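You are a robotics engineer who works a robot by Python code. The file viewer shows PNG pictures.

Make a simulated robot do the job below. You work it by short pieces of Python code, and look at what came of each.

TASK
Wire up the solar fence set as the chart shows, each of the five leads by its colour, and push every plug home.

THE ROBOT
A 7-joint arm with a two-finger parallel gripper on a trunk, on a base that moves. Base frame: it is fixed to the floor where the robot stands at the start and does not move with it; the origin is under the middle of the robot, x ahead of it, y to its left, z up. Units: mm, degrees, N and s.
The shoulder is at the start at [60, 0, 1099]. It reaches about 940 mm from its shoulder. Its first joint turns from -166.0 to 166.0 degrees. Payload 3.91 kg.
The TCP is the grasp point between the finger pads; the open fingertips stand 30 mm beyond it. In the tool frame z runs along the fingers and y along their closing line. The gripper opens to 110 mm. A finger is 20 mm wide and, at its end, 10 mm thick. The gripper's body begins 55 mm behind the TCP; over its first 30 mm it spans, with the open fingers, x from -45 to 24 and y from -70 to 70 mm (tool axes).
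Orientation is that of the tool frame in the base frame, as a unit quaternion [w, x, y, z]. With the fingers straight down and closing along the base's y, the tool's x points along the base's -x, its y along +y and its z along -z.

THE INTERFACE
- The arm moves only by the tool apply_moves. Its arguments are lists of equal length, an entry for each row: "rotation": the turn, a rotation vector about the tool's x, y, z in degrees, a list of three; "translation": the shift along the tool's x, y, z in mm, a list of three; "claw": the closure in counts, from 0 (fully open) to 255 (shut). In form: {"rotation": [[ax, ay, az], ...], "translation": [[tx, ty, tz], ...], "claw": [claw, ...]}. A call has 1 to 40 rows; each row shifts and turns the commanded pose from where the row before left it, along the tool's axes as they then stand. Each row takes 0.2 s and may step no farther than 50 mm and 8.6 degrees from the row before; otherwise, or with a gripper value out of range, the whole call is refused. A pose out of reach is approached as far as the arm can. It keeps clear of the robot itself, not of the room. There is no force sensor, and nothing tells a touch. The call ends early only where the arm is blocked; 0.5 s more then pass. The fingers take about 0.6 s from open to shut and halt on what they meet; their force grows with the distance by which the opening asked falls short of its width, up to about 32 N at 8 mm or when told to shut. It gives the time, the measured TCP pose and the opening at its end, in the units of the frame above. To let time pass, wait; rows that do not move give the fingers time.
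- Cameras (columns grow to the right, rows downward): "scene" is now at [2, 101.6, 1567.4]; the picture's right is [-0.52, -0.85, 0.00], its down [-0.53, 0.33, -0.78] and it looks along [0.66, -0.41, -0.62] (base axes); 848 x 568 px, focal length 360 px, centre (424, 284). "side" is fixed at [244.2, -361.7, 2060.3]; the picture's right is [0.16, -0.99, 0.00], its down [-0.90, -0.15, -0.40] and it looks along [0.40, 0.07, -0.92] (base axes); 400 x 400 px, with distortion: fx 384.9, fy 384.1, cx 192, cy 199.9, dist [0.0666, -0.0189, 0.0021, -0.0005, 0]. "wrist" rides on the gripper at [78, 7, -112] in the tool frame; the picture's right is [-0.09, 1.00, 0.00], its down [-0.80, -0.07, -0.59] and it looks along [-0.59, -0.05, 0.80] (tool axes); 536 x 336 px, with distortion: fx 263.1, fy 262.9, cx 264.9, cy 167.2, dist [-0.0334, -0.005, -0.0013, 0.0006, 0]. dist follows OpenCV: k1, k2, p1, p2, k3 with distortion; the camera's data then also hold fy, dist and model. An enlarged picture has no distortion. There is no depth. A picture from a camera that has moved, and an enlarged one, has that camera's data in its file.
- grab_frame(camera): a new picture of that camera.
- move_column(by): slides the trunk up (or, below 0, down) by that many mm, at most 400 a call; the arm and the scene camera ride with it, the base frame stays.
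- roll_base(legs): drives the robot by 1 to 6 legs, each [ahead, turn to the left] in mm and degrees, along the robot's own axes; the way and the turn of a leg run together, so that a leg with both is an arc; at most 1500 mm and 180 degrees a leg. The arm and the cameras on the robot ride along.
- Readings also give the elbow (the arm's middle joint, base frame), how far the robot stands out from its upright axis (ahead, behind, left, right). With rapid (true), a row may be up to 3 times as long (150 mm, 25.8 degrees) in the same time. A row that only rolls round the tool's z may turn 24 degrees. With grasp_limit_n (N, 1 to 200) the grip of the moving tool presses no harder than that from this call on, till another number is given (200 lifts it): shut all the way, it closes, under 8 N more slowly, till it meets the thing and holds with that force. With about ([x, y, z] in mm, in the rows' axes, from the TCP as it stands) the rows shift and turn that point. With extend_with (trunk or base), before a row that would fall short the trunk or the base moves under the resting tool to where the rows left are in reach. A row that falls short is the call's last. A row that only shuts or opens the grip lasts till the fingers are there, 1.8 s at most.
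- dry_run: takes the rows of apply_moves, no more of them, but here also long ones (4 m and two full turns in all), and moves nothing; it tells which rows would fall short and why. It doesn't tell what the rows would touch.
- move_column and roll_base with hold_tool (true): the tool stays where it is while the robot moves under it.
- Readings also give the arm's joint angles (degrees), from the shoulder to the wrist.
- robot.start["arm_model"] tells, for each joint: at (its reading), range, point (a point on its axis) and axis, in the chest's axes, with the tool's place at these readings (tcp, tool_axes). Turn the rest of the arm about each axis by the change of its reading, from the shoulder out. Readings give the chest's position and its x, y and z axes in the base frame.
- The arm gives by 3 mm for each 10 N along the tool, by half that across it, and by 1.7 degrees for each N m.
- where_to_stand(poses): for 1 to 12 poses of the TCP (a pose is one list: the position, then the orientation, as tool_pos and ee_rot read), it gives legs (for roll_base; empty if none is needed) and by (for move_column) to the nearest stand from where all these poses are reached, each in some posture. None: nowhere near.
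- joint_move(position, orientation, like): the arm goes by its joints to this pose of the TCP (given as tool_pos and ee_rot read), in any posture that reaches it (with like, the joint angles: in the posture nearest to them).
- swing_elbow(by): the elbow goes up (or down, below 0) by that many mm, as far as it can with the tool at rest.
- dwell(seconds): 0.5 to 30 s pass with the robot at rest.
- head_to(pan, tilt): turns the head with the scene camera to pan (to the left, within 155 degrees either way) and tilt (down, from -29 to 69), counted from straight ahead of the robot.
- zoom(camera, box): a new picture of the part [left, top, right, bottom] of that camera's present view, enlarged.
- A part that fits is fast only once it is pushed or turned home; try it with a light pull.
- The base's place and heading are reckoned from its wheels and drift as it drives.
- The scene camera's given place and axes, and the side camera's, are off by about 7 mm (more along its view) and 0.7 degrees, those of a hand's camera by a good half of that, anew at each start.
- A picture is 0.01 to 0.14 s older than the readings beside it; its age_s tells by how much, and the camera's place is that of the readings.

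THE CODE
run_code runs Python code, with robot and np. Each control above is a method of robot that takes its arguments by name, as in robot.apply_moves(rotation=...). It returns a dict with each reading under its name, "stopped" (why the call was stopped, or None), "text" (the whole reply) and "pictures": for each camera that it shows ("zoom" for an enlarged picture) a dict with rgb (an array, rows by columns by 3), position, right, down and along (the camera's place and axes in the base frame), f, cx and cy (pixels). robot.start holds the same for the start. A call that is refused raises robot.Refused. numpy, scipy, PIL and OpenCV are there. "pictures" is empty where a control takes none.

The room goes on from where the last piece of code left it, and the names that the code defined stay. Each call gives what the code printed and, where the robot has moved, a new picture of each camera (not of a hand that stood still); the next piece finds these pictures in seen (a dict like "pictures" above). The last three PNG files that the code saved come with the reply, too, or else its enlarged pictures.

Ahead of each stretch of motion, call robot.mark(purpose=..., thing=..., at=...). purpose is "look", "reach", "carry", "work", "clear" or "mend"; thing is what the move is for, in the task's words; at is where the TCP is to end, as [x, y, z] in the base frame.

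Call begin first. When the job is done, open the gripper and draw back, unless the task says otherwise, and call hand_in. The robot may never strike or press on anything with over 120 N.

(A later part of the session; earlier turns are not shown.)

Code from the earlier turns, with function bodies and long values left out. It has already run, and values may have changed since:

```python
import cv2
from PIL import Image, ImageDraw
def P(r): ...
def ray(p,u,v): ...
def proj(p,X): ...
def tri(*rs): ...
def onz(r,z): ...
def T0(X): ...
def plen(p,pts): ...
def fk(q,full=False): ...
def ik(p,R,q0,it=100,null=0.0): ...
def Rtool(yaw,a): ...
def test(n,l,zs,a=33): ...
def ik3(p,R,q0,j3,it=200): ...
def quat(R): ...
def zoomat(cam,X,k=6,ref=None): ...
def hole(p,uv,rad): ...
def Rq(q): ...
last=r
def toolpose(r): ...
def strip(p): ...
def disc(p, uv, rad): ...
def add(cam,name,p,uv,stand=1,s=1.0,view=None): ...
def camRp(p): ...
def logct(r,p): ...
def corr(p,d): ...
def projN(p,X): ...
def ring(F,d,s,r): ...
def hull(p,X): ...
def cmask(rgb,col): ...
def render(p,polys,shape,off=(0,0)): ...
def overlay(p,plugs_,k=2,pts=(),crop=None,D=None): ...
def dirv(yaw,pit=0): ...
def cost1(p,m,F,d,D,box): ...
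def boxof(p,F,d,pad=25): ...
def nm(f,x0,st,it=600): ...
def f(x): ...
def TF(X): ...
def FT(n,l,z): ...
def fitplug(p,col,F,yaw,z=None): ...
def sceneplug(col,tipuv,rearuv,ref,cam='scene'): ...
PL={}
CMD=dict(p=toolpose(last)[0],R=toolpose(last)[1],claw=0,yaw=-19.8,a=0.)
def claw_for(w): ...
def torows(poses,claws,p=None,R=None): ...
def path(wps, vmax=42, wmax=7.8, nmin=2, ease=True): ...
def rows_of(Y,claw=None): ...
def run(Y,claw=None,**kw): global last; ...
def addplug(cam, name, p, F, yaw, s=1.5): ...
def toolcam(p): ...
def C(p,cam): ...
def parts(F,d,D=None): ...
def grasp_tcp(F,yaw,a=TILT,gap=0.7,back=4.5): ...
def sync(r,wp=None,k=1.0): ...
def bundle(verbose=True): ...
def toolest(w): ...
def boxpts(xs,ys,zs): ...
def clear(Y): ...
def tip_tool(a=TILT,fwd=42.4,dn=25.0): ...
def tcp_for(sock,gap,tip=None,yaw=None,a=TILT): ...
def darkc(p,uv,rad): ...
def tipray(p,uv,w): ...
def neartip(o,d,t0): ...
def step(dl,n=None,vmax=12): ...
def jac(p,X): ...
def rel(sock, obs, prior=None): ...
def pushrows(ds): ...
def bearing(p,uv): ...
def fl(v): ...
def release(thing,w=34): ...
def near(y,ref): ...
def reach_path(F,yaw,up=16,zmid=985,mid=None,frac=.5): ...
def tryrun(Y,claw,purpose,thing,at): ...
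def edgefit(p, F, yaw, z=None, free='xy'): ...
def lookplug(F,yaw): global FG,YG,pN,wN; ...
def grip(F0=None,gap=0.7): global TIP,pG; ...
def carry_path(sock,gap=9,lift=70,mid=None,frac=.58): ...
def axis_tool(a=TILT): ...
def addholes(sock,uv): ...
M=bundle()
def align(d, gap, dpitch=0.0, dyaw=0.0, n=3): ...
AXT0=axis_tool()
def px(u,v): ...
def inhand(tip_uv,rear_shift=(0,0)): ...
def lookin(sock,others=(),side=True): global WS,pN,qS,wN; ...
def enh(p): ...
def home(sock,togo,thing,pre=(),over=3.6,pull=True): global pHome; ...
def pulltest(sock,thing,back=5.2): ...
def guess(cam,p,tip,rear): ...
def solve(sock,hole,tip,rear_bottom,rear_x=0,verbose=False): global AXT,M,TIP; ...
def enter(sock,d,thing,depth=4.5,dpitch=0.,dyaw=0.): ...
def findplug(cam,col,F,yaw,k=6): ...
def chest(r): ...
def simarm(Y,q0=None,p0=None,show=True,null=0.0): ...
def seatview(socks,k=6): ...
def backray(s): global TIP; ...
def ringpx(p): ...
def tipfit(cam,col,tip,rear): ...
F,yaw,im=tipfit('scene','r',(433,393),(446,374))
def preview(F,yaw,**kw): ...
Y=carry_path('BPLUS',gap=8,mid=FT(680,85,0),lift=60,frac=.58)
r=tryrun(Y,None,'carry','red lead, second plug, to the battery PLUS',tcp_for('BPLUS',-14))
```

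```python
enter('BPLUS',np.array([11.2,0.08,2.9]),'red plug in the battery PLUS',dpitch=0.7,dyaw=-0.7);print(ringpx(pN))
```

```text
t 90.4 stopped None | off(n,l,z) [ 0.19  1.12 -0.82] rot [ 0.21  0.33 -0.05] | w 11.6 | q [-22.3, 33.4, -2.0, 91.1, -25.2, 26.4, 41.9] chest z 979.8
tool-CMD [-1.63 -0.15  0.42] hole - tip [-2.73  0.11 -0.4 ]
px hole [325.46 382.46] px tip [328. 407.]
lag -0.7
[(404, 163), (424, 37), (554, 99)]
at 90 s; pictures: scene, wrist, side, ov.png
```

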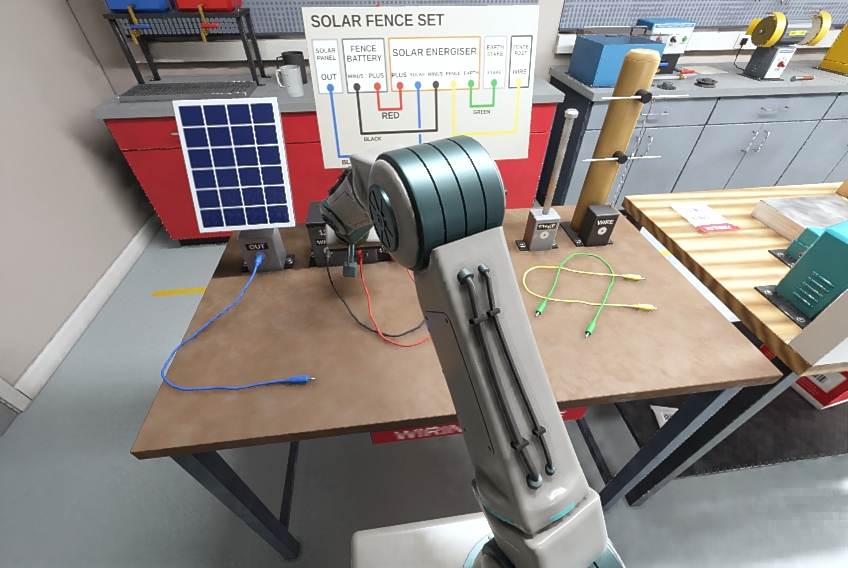

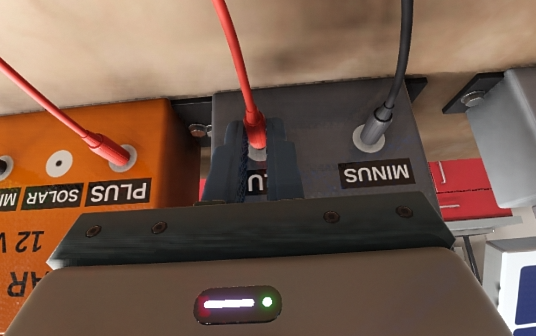

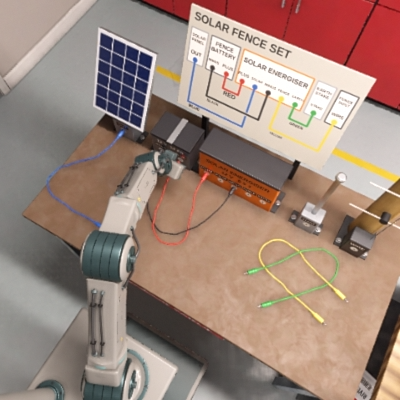

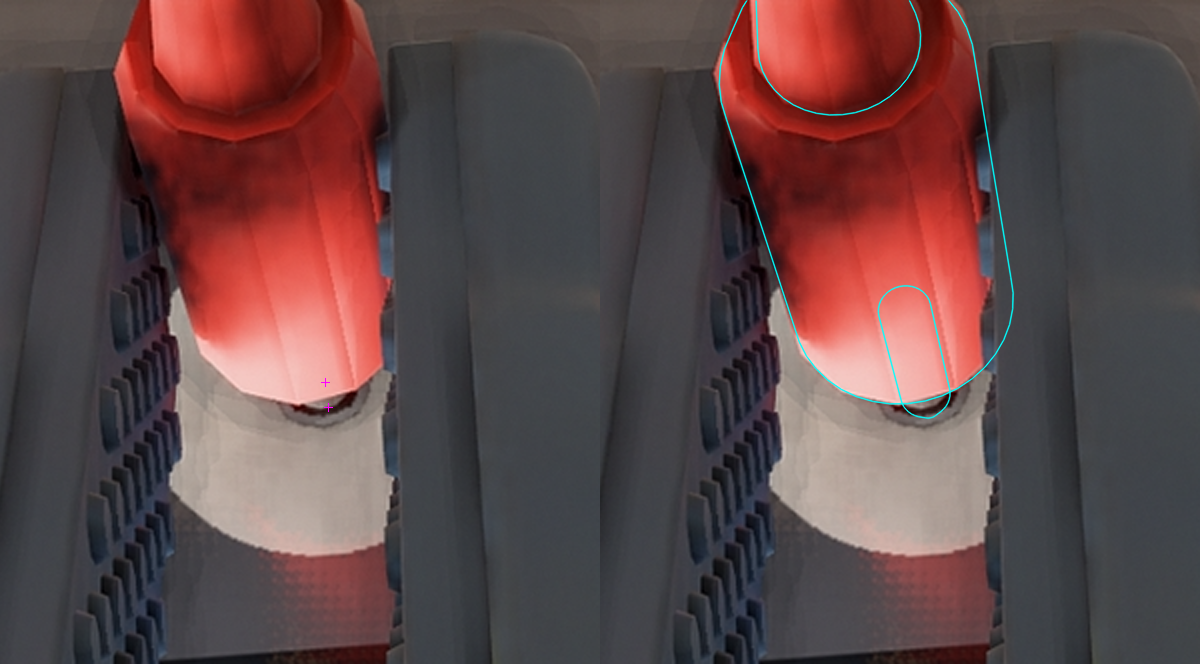

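```python
def finish(sock,togo,thing,back=5.1):
    lag=home(sock,togo,thing,over=4.0);pk=ringpx(pN);print(pk)
    rim=max([p for p in pk if p[0]<445],key=lambda p:p[1])[0]
    c=[p for p in pk if rim+60<p[0]<rim+130];edge=max(c,key=lambda p:p[1])[0] if c else 999
    print('ring',edge-rim)
    if edge-rim<=88: pulltest(sock,thing,back);print(ringpx(pN));return True
    return False
ok=finish('BPLUS',10.3,'red plug in the battery PLUS')
F,yaw,im=tipfit('scene','b',(315,378),(291,380));Image.fromarray(im).save('ov3.png')
_=preview(F,yaw,mid=FT(690,175,0),zmid=975)
```

```text
t 91.7 stopped None | off(n,l,z) [-2.94  0.36  0.78] rot [ 0.16  0.93 -0.35] | w 11.6 | q [-20.9, 35.1, -0.8, 87.9, -24.1, 28.4, 40.0] chest z 979.7
tool-CMD [-4.28  0.1   0.19] hole - tip [-14.09  -0.01   0.32]
px hole [304.8  309.01] px tip [328. 407.]
lag -3.6
[(402, 95), (424, 16), (484, 85), (580, 32)]
ring 82
t 92.3 stopped None | off(n,l,z) [1.85 0.03 0.38] rot [0.28 0.32 0.09] | w 11.6 | q [-21.2, 34.6, -1.2, 88.9, -24.5, 27.1, 40.5] chest z 979.4
tool-CMD [0.95 0.39 0.9 ] hole - tip [-14.53  -0.52  -0.91]
px hole [295.12 289.54] px tip [328. 407.]
lag 1.4
[(402, 97), (424, 18), (486, 91), (584, 31)]
scene [576.99 220.47 866.32] yaw -90.9
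gap to fronts, over table: {'fing': (36, 17), 'motor': (54, 80), 'body': (68, 77), 'cam': (155, 68), 'wrist': (92, 128)}
0 [-22.  34.  -2.  90. -25.  26.  41.] elbow [ 465.   16. 1273.]
5 [-39.  25. -13.  99. -31.  36.  68.] elbow [ 394.   42. 1308.]
10 [-60.  26. -19.  99. -27.  64. 111.] elbow [ 348.   91. 1305.]
15 [-66.  36. -20.  92. -10.  79. 141.] elbow [ 353.  152. 1264.]
16 [-65.  38. -20.  92. -10.  78. 142.] elbow [ 356.  157. 1259.]
at 92 s; pictures: scene, wrist, side, ov.png, ov2.png, ov3.png
```

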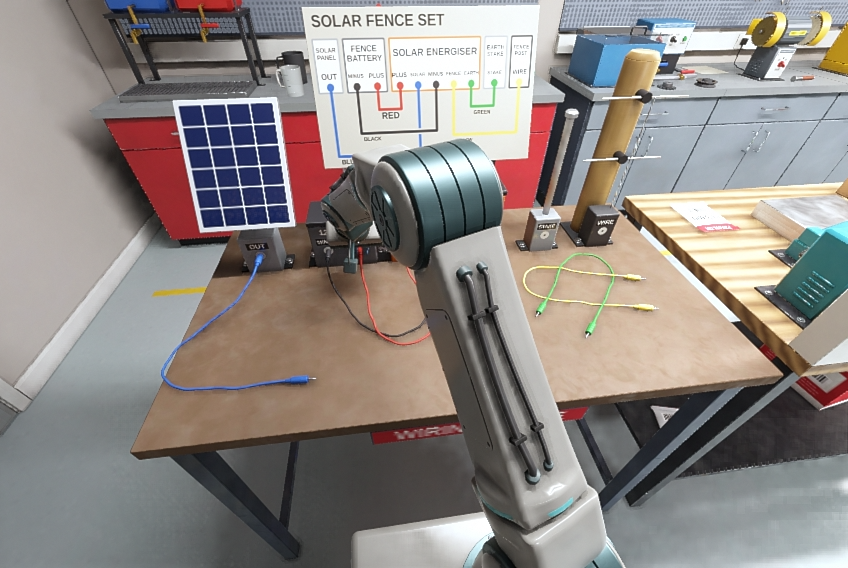

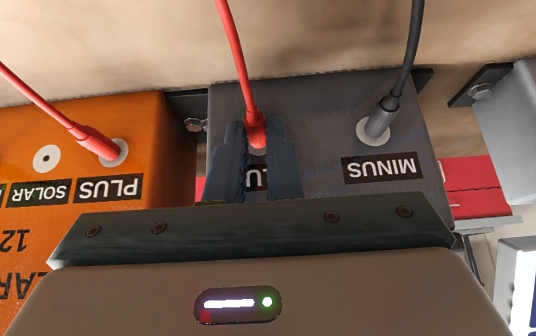

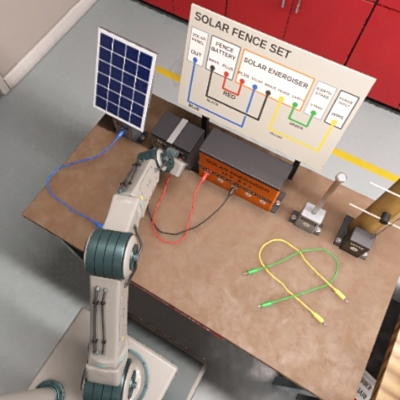

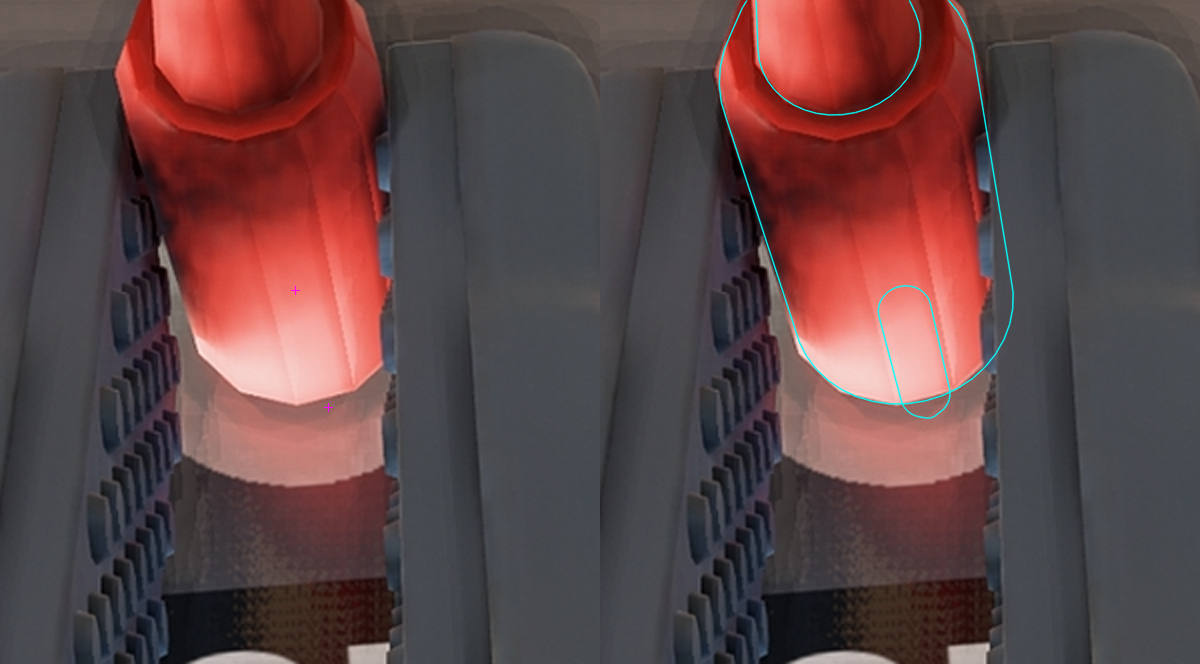

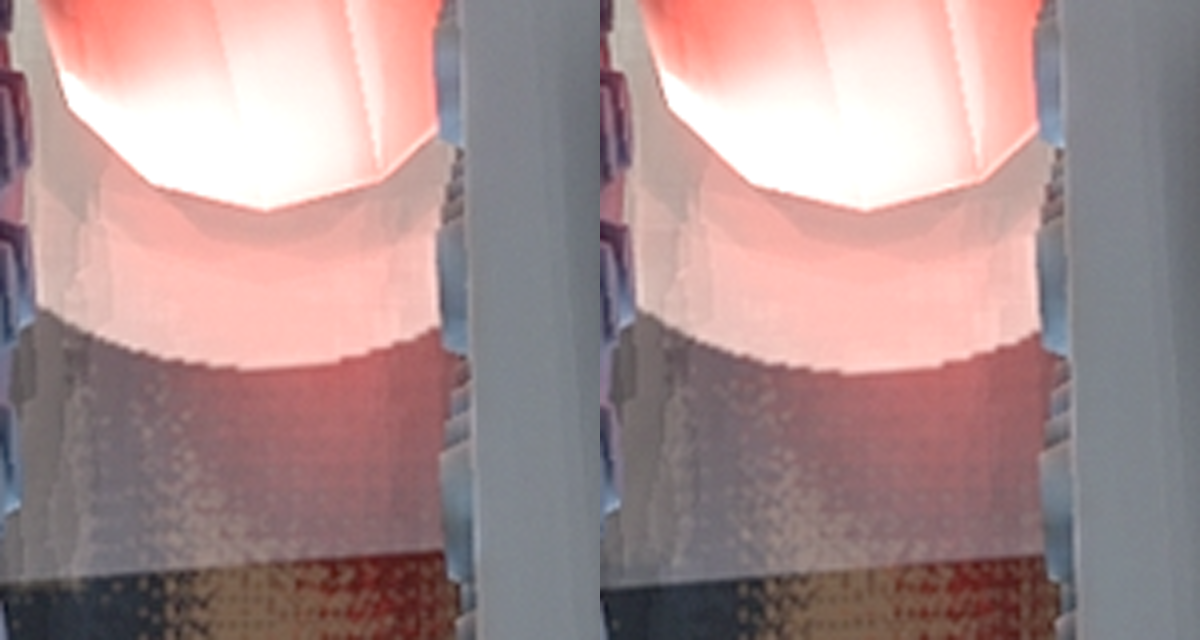

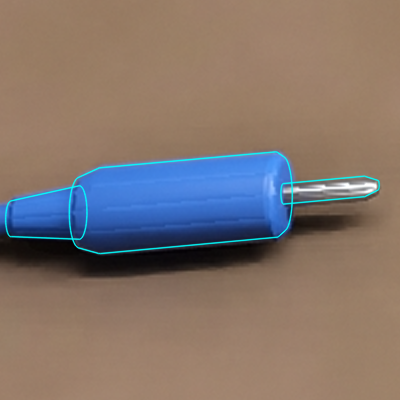

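```python
AXT=AXT0
release('red plug in the battery PLUS')
Y=reach_path(F,yaw,mid=FT(690,175,0),zmid=975)
r=tryrun(Y,claw_for(34),'reach','blue lead, second plug',grasp_tcp(F,yaw))
if r: lookplug(F,yaw)
```

```text
t 93.8 stopped None | off(n,l,z) [ 0.4  -1.75  1.48] rot [ 0.09 -0.05 -0.33] | w 33.7 | q [-20.7, 29.6, 0.5, 92.0, -26.1, 29.4, 42.2] chest z 978.4
gap to fronts, over table: {'fing': (36, 17), 'motor': (54, 80), 'body': (68, 77), 'cam': (155, 68), 'wrist': (92, 128)}
14 rows: every row is in reach
t 97.0 stopped None | off(n,l,z) [-0.32  1.87  2.79] rot [-0.06  0.28 -0.17] | w 33.7 | q [-63.6, 37.4, -17.6, 90.8, -10.7, 79.0, 142.9] chest z 978.5
tool-CMD [-0.41  1.58  3.02] | plug shift along, across 1.3 -0.0 yaw -0.8
at 97 s; pictures: scene, wrist, side, ov.png
```

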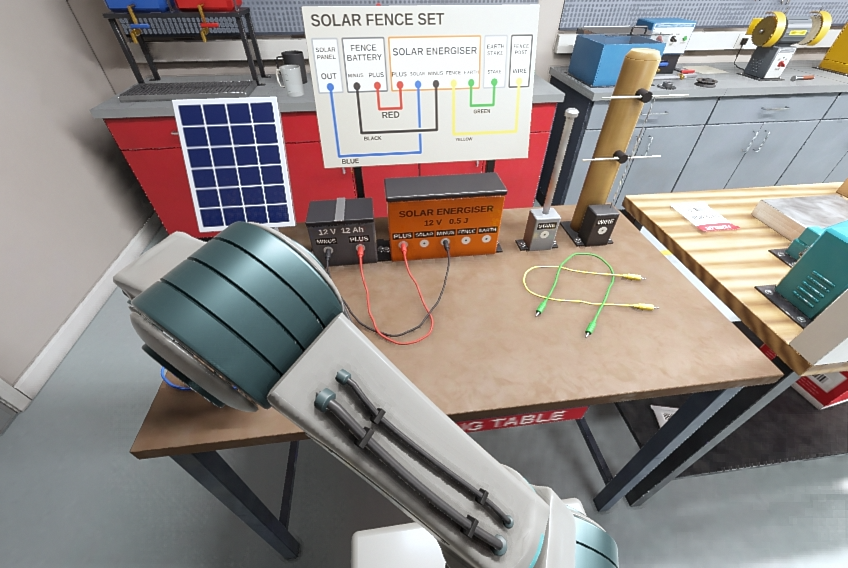

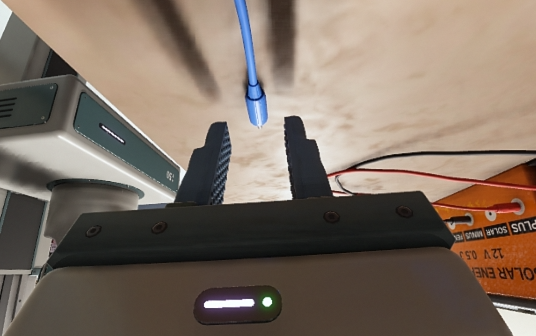

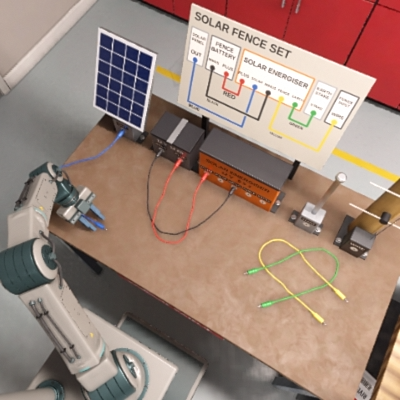

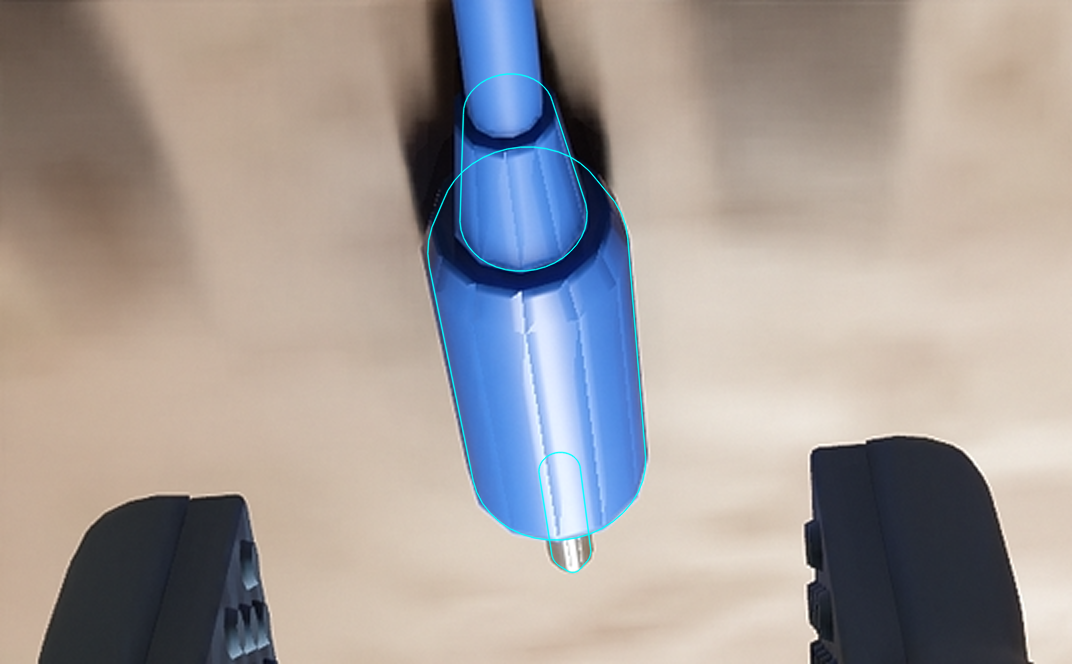

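```python
r=grip(F,gap=0.3);Image.open('ov.png').save('ov2.png')
AXT=AXT0
if 10<r['grip_width']<13:
    Y=carry_path('ESOL',gap=8,mid=FT(690,55,0),lift=65,frac=.55);_=simarm(Y)
    r=tryrun(Y,None,'carry','blue lead, second plug, to the energiser SOLAR',tcp_for('ESOL',-14))
    if r: lookin('ESOL',['EFEN','EEAR'],side=False)
```

```text
dz -0.33 to go along, across, z 2.3 0.9 -19.1
t 99.2 stopped None | off(n,l,z) [ 1.82 -1.34 -0.71] rot [ 0.05  0.29 -0.41] | w 11.2 | q [-63.0, 39.1, -17.6, 91.4, -10.0, 77.0, 143.6] chest z 978.5
0 [-64.  38. -18.  92. -11.  78. 143.] elbow [ 360.  154. 1257.]
5 [-58.  23. -19. 108. -29.  61. 118.] elbow [ 341.   72. 1314.]
10 [-40.  16. -22. 118. -39.  32.  83.] elbow [ 350.    5. 1334.]
15 [  1.  26.   7. 103. -20.  19.  23.] elbow [ 437.  -72. 1303.]
16 [  2.  27.   8. 102. -20.  19.  21.] elbow [ 444.  -76. 1298.]
gap to fronts, over table: {'fing': (26, 12), 'motor': (43, 76), 'body': (59, 73), 'cam': (146, 64), 'wrist': (79, 124)}
17 rows: every row is in reach
t 103.2 stopped None | off(n,l,z) [ 0.56 -3.06 -5.13] rot [ 0.56  0.3  -0.38] | w 11.2 | q [2.1, 27.9, 8.1, 101.6, -18.8, 19.0, 20.8] chest z 978.5
tool-CMD [-0.9  -3.78 -5.65] hole - tip [9.07 3.83 5.93]
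px hole [396.72 564.13] px tip [318.48 423.94]
at 104 s; pictures: scene, wrist, side, ov2.png, ov.png
```

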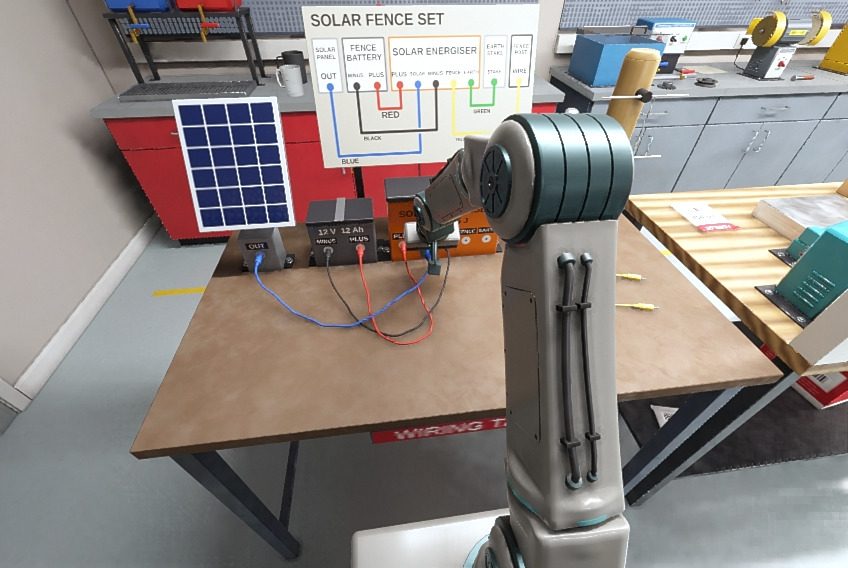

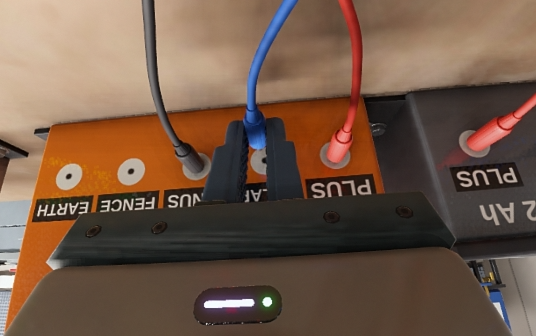

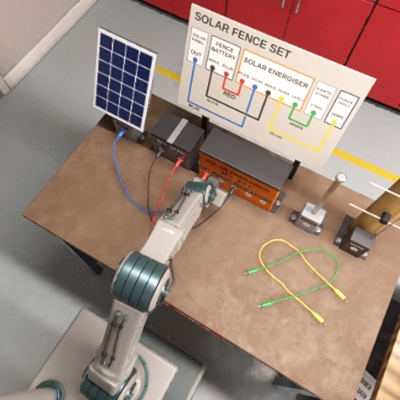

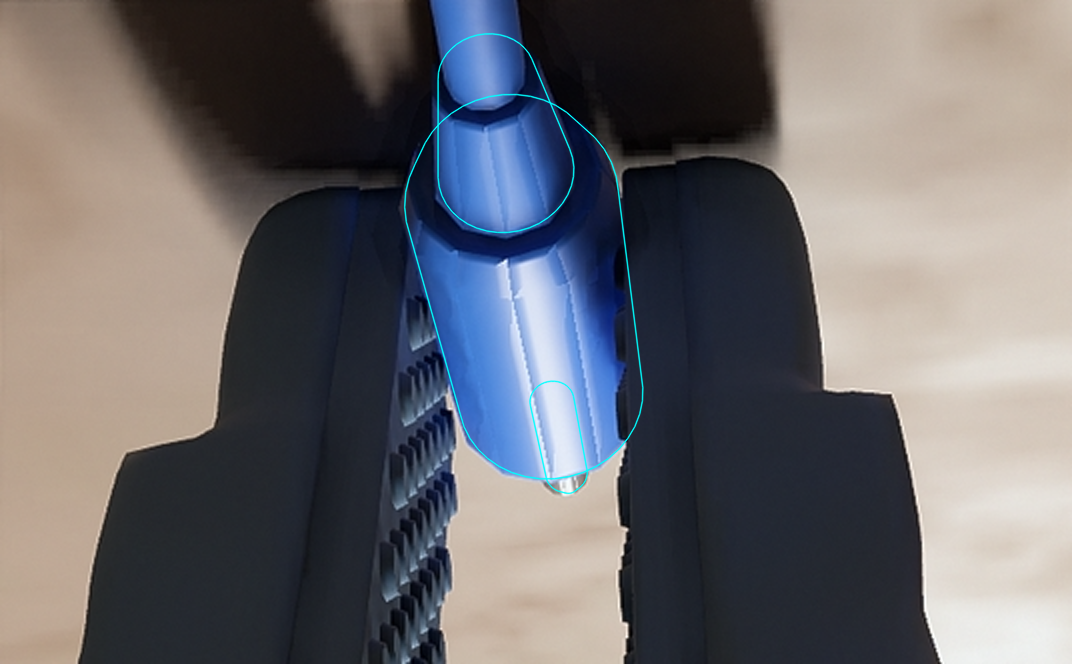

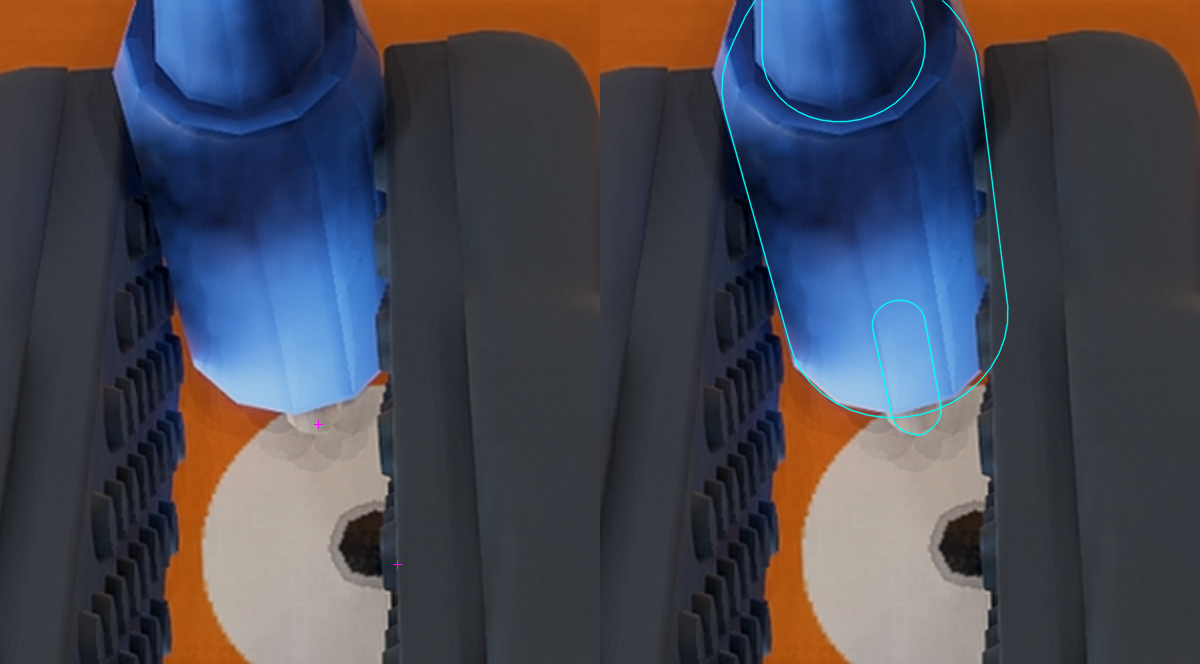

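```python
d=solve('ESOL',(377,545),(316,423),107,-2)
```

```text
EFEN [ -6.62 -10.13]
EEAR [-4.31 -9.76]
tip [-22.03  -0.14  43.77] plug pitch 0.2 yaw -0.2
hole - tip [8.78 2.89 4.78] | V [ 0.6   0.62  0.   -0.07  0.07  0.  ]
at 104 s; pictures: ov.png
```

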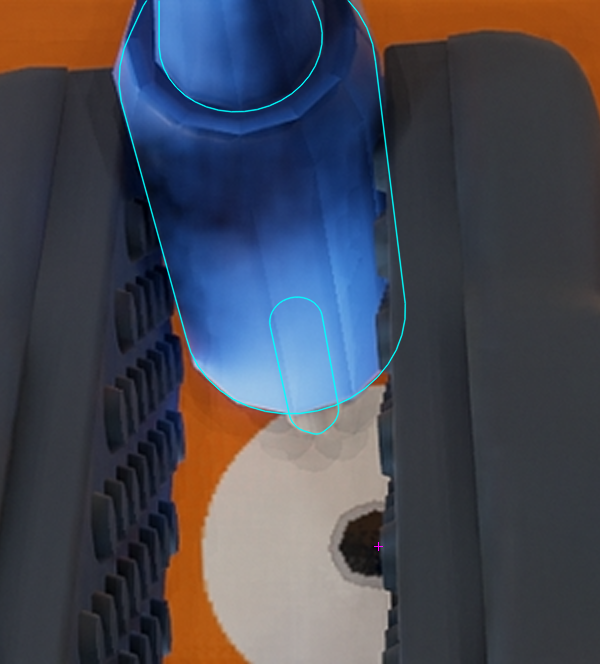

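```python
def enter(sock,d,thing,depth=4.5,dpitch=0.,dyaw=0.):
    Y=align(d,2.0,dpitch,dyaw,n=2 if (abs(dpitch)<2 and np.hypot(d[1],d[2])<3.2) else 3);e=Y[-1]
    Y=np.vstack([Y]+[e+np.r_[M['N']*s,0,0] for s in(2.0,2+depth*.55,2+depth)])
    robot.mark(purpose='work',thing='push home: '+thing,at=fl(e[:3]+M['N']*16))
    r=run(Y);lookin(sock,side=False);free=((toolest(pN)[0]+toolpose(r)[0])/2-CMD['p'])@M['N'];print('lag',round(free,1),ringpx(pN))
enter('ESOL',np.array([8.8,2.85,4.75]),'blue plug in the energiser SOLAR')
```

```text
t 105.0 stopped None | off(n,l,z) [-0.36  0.62  2.39] rot [ 0.57  0.56 -0.27] | w 11.2 | q [2.3, 29.1, 8.7, 98.4, -18.3, 21.4, 20.2] chest z 978.5
tool-CMD [-1.19  0.14  1.15] hole - tip [-3.15  0.   -0.81]
px hole [310.78 387.73] px tip [316. 422.]
lag -0.8 [(410, 68), (428, 43), (562, 86)]
at 105 s; pictures: scene, wrist, side, ov.png
```

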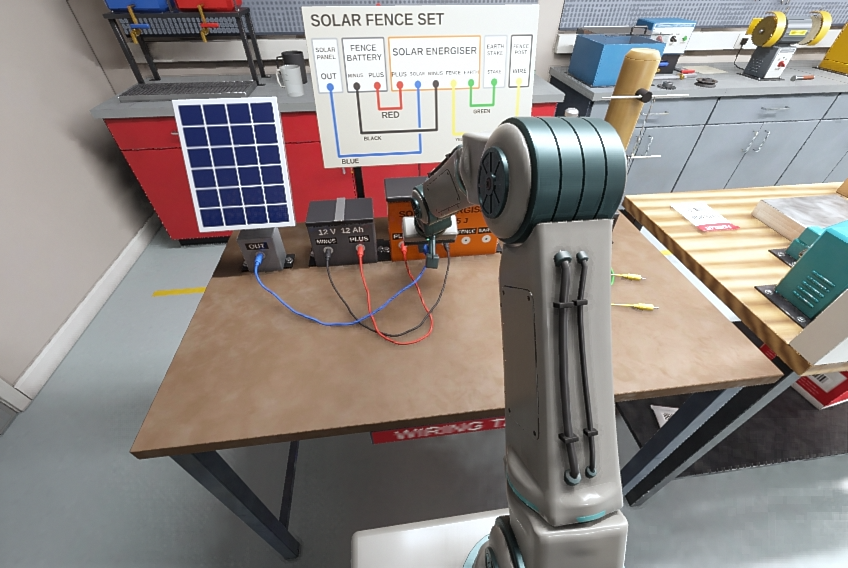

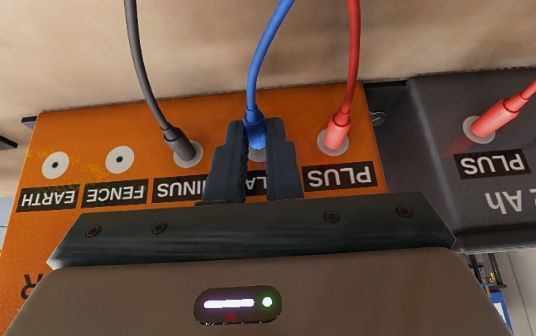

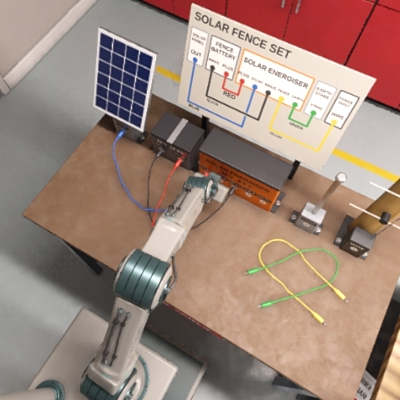

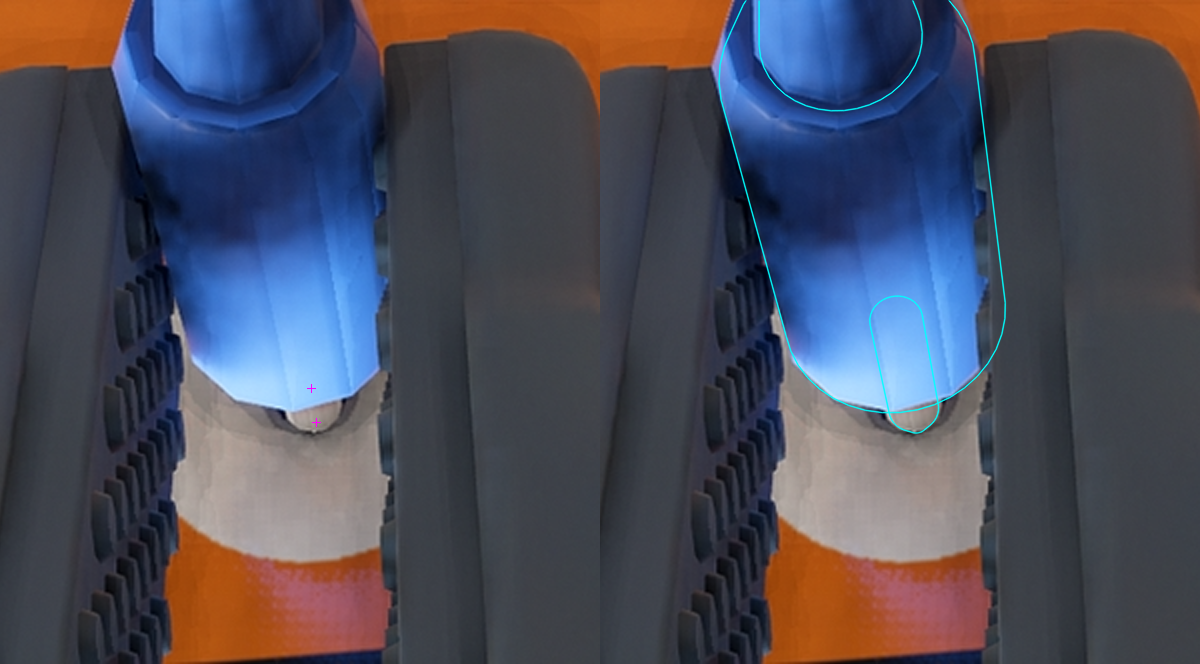

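```python
pc=CMD['p'].copy()
lookin('ESOL',['EFEN','EEAR'],side=False)
big=cv2.resize(pN['rgb'][160:260,226:326],None,fx=7,fy=7,interpolation=cv2.INTER_CUBIC);Image.fromarray(big).save('big.png')
d=solve('ESOL',None,(315,421),102,-3);print(TF(CMD['p']-pc));te=CMD['p'].copy();CMD['p']=pc
print(projN(C(pN,'wrist'),M['X']['ESOL'])*2-[236,0])
```

```text
tool-CMD [-1.19  0.14  1.15] hole - tip [-3.15  0.   -0.81]
px hole [310.78 387.73] px tip [316. 422.]
EFEN [2.74 2.28]
EEAR [3.75 2.85]
tip [-21.92  -0.19  43.7 ] plug pitch 0.1 yaw -0.4
hole - tip [-2.74  0.24 -0.63] | V [-0.09 -0.15 -0.15  0.02 -0.03  0.03]
[-1.41 -0.01  1.01]
[313.87 391.49]
at 105 s; pictures: big.png, ov.png
```

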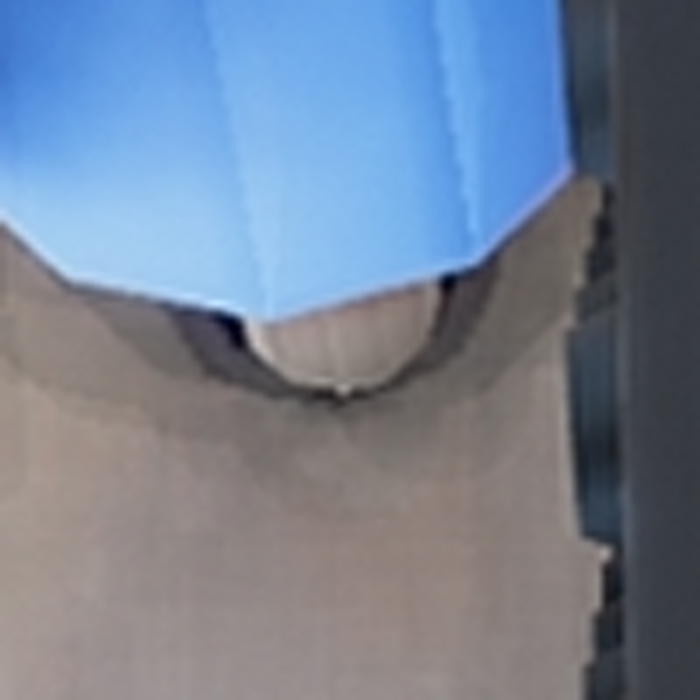

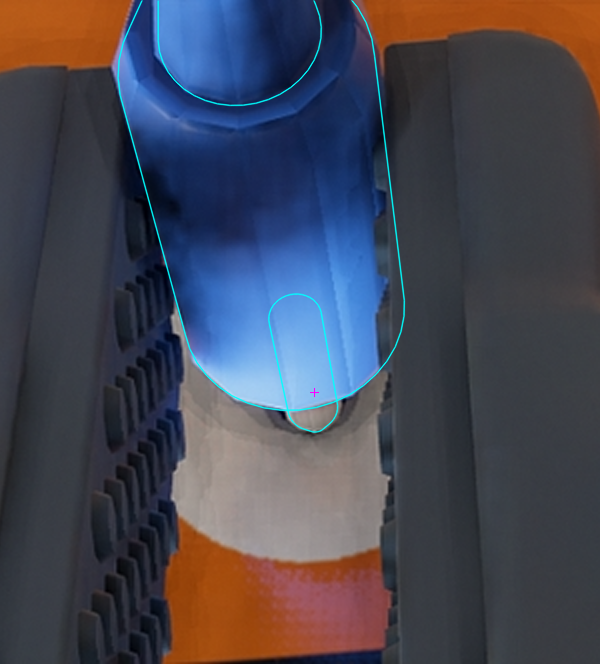

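```python
robot.mark(purpose='mend',thing='blue plug: lower the pin from the rim into the SOLAR hole',at=fl(CMD['p']+FT(1.5,0.2,-1.6)))
r=run(pushrows([(-2,0.1,-0.7),(-2,.2,-1.6),(0,.2,-1.6),(1.5,.2,-1.6)]))
lookin('ESOL',['EFEN','EEAR'],side=False);print(ringpx(pN))
```

```text
t 106.1 stopped None | off(n,l,z) [1.79 0.07 2.89] rot [ 0.52  0.53 -0.53] | w 11.3 | q [1.8, 29.6, 8.3, 97.8, -18.5, 21.5, 20.6] chest z 978.5
tool-CMD [-0.77 -0.23  1.31] hole - tip [-4.91  0.39  0.63]
px hole [314.4  395.51] px tip [315. 421.]
[(410, 164), (432, 43), (562, 57)]
at 106 s; pictures: scene, wrist, side, ov.png
```

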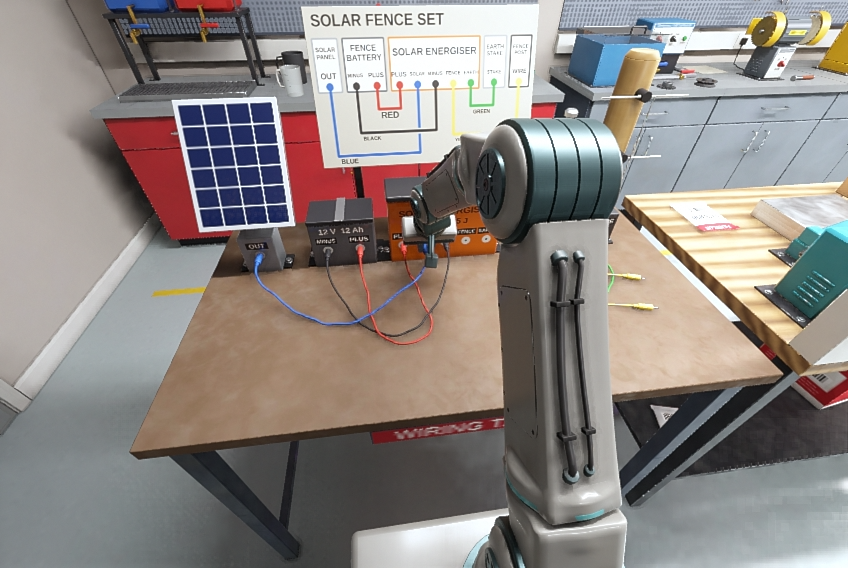

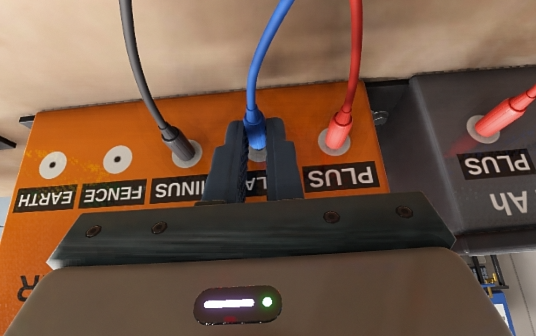

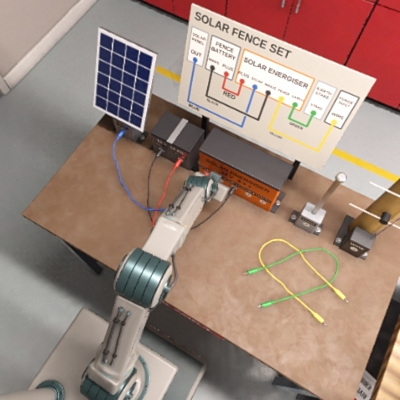

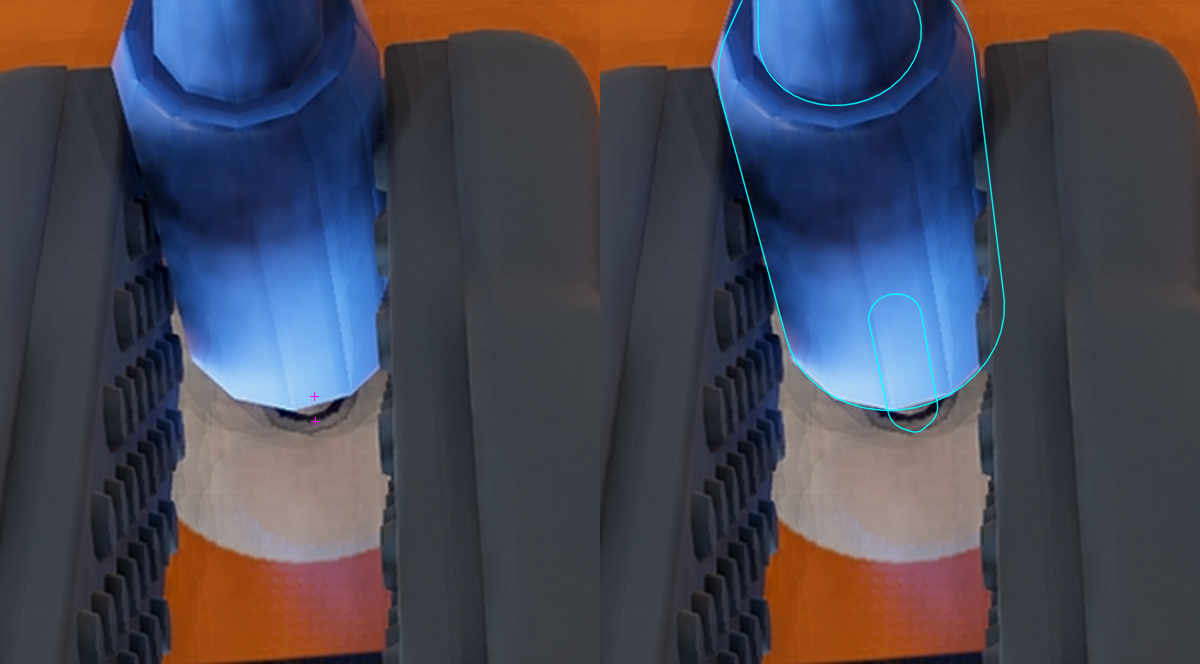

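```python
ok=finish('ESOL',10.3,'blue plug in the energiser SOLAR')
yaw=PL['g1'][1];F=M['X']['g1t']-14*dirv(yaw);print(TF(F),yaw-M['th'])
F2,y2,im=tipfit('side','g',(244,274),(257,270));Image.fromarray(im).save('ov3.png')
_=preview(F,yaw,mid=FT(735,-150,0),zmid=978)
```

```text
t 107.3 stopped None | off(n,l,z) [-3.2   0.01  3.39] rot [ 0.58  1.04 -0.41] | w 11.3 | q [2.1, 31.2, 8.8, 95.0, -18.2, 23.2, 19.9] chest z 978.4
tool-CMD [-3.39 -0.8   1.96] hole - tip [-16.41   0.98   0.27]
px hole [305.75 299.58] px tip [315. 421.]
lag -3.3
[(408, 110), (428, 16), (490, 58), (590, 62)]
ring 82
t 107.9 stopped None | off(n,l,z) [ 1.8  -0.02  3.19] rot [ 0.47  0.43 -0.42] | w 11.3 | q [2.1, 30.9, 8.6, 95.6, -18.2, 22.5, 20.0] chest z 978.1
tool-CMD [0.86 0.01 2.76] hole - tip [-15.77   0.1   -0.86]
px hole [290.92 290.18] px tip [315. 421.]
lag 1.3
[(406, 109), (428, 18), (490, 57), (590, 60)]
[ 683.3  -253.22  866.09] 138.15457445455723
side [ 683.05 -252.94  866.09] yaw 138.1
gap to fronts, over table: {'fing': (30, 16), 'motor': (47, 80), 'body': (61, 77), 'cam': (54, 68), 'wrist': (43, 128)}
0 [  2.  30.   8.  97. -19.  21.  20.] elbow [ 462.  -76. 1287.]
5 [ 28.  23.  32. 106.  -7.  22. -13.] elbow [ 404. -142. 1315.]
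10 [ 65.  34.  64. 106.  -1.  42. -64.] elbow [ 365. -266. 1283.]
15 [ 68.  48.  68.  90. -12.  74. -96.] elbow [ 379. -335. 1220.]
20 [  61.   59.   67.   75.  -28.   99. -128.] elbow [ 430. -351. 1159.]
22 [  60.   62.   66.   76.  -32.   99. -133.] elbow [ 442. -354. 1141.]
at 108 s; pictures: scene, wrist, side, ov.png, ov2.png, ov3.png
```

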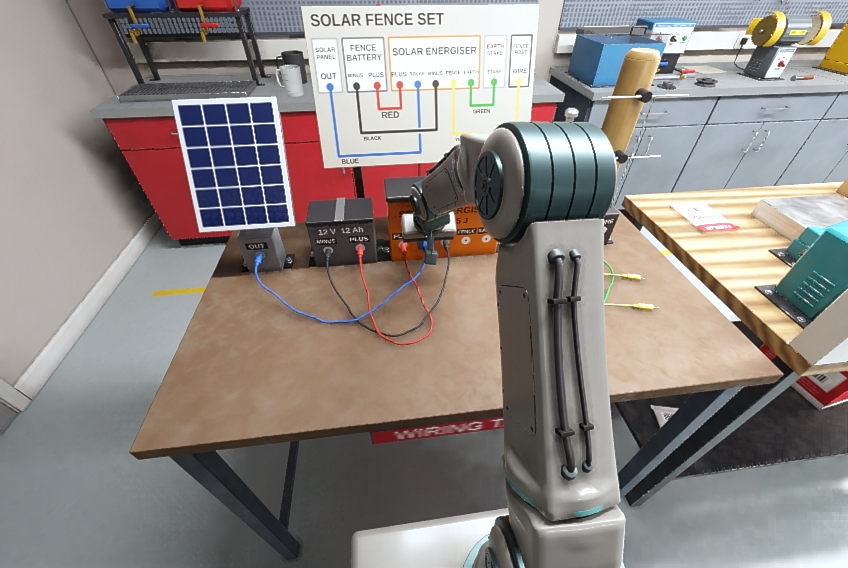

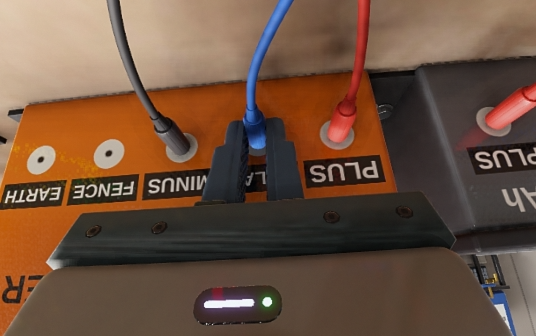

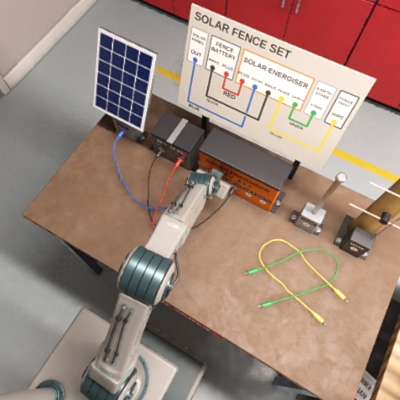

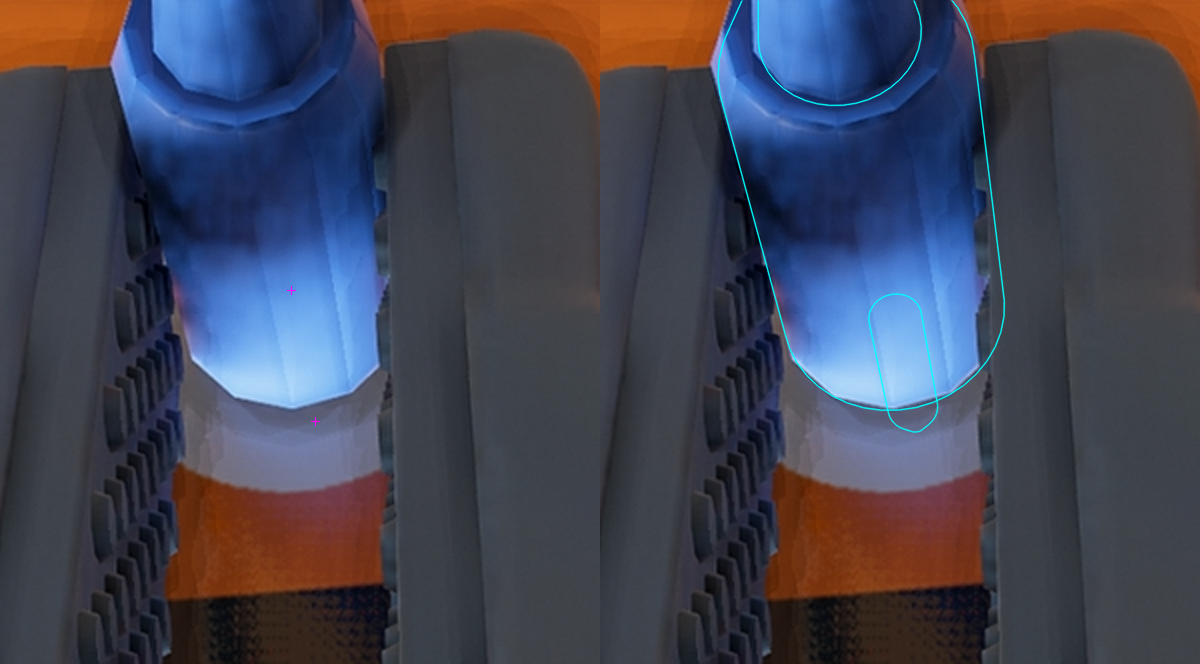

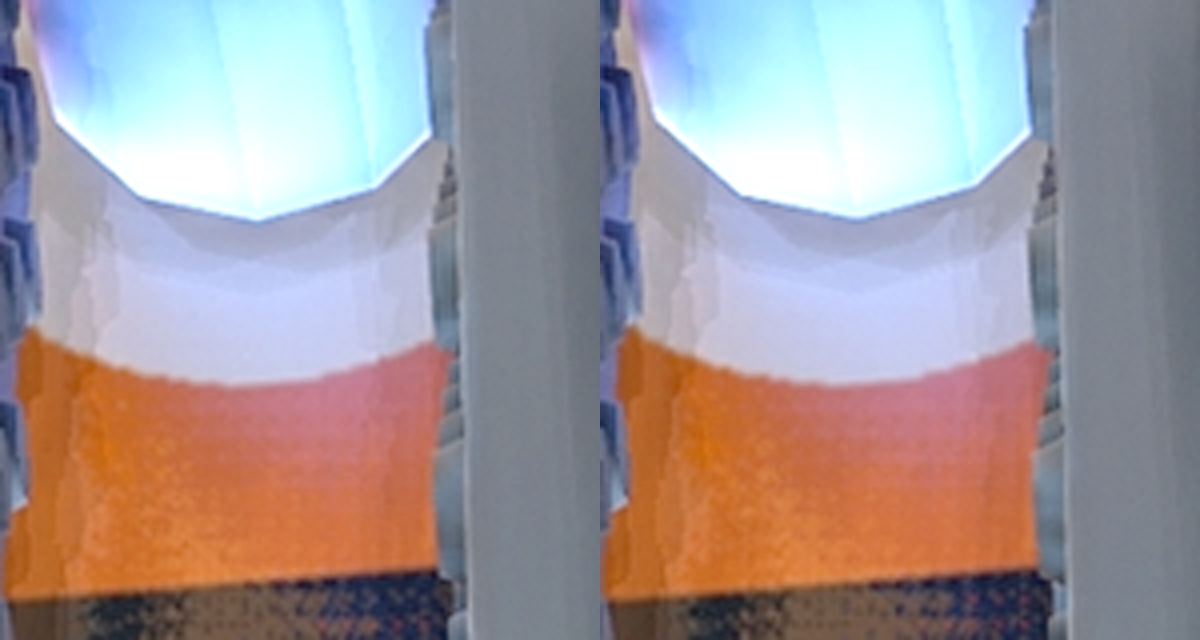

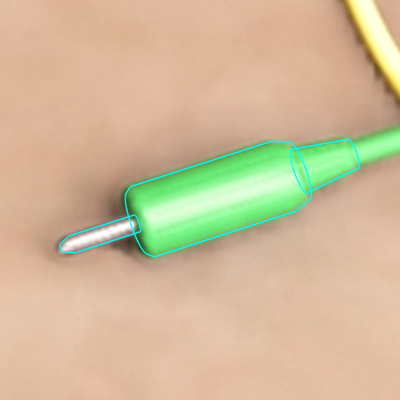

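```python
AXT=AXT0
release('blue plug in the energiser SOLAR')
sync(last,None,0.7)
Y=reach_path(F,yaw,mid=FT(735,-150,0),zmid=978)
r=tryrun(Y,claw_for(34),'reach','green lead, first plug',grasp_tcp(F,yaw))
if r: lookplug(F,yaw)
```

```text
t 109.4 stopped None | off(n,l,z) [1.17 1.15 2.89] rot [ 0.28  0.35 -0.23] | w 34.4 | q [3.1, 25.6, 9.9, 98.8, -17.1, 24.2, 18.8] chest z 978.2
gap to fronts, over table: {'fing': (29, 16), 'motor': (46, 80), 'body': (60, 77), 'cam': (54, 68), 'wrist': (43, 128)}
20 rows: every row is in reach
t 113.8 stopped None | off(n,l,z) [-1.06 -0.71  0.12] rot [ 0.43  0.34 -0.27] | w 34.4 | q [59.7, 62.3, 65.4, 75.6, -31.5, 99.0, -132.9] chest z 979.4
tool-CMD [-1.59 -0.62  0.08] | plug shift along, across 2.0 -0.2 yaw -0.4
at 114 s; pictures: scene, wrist, side, ov.png
```

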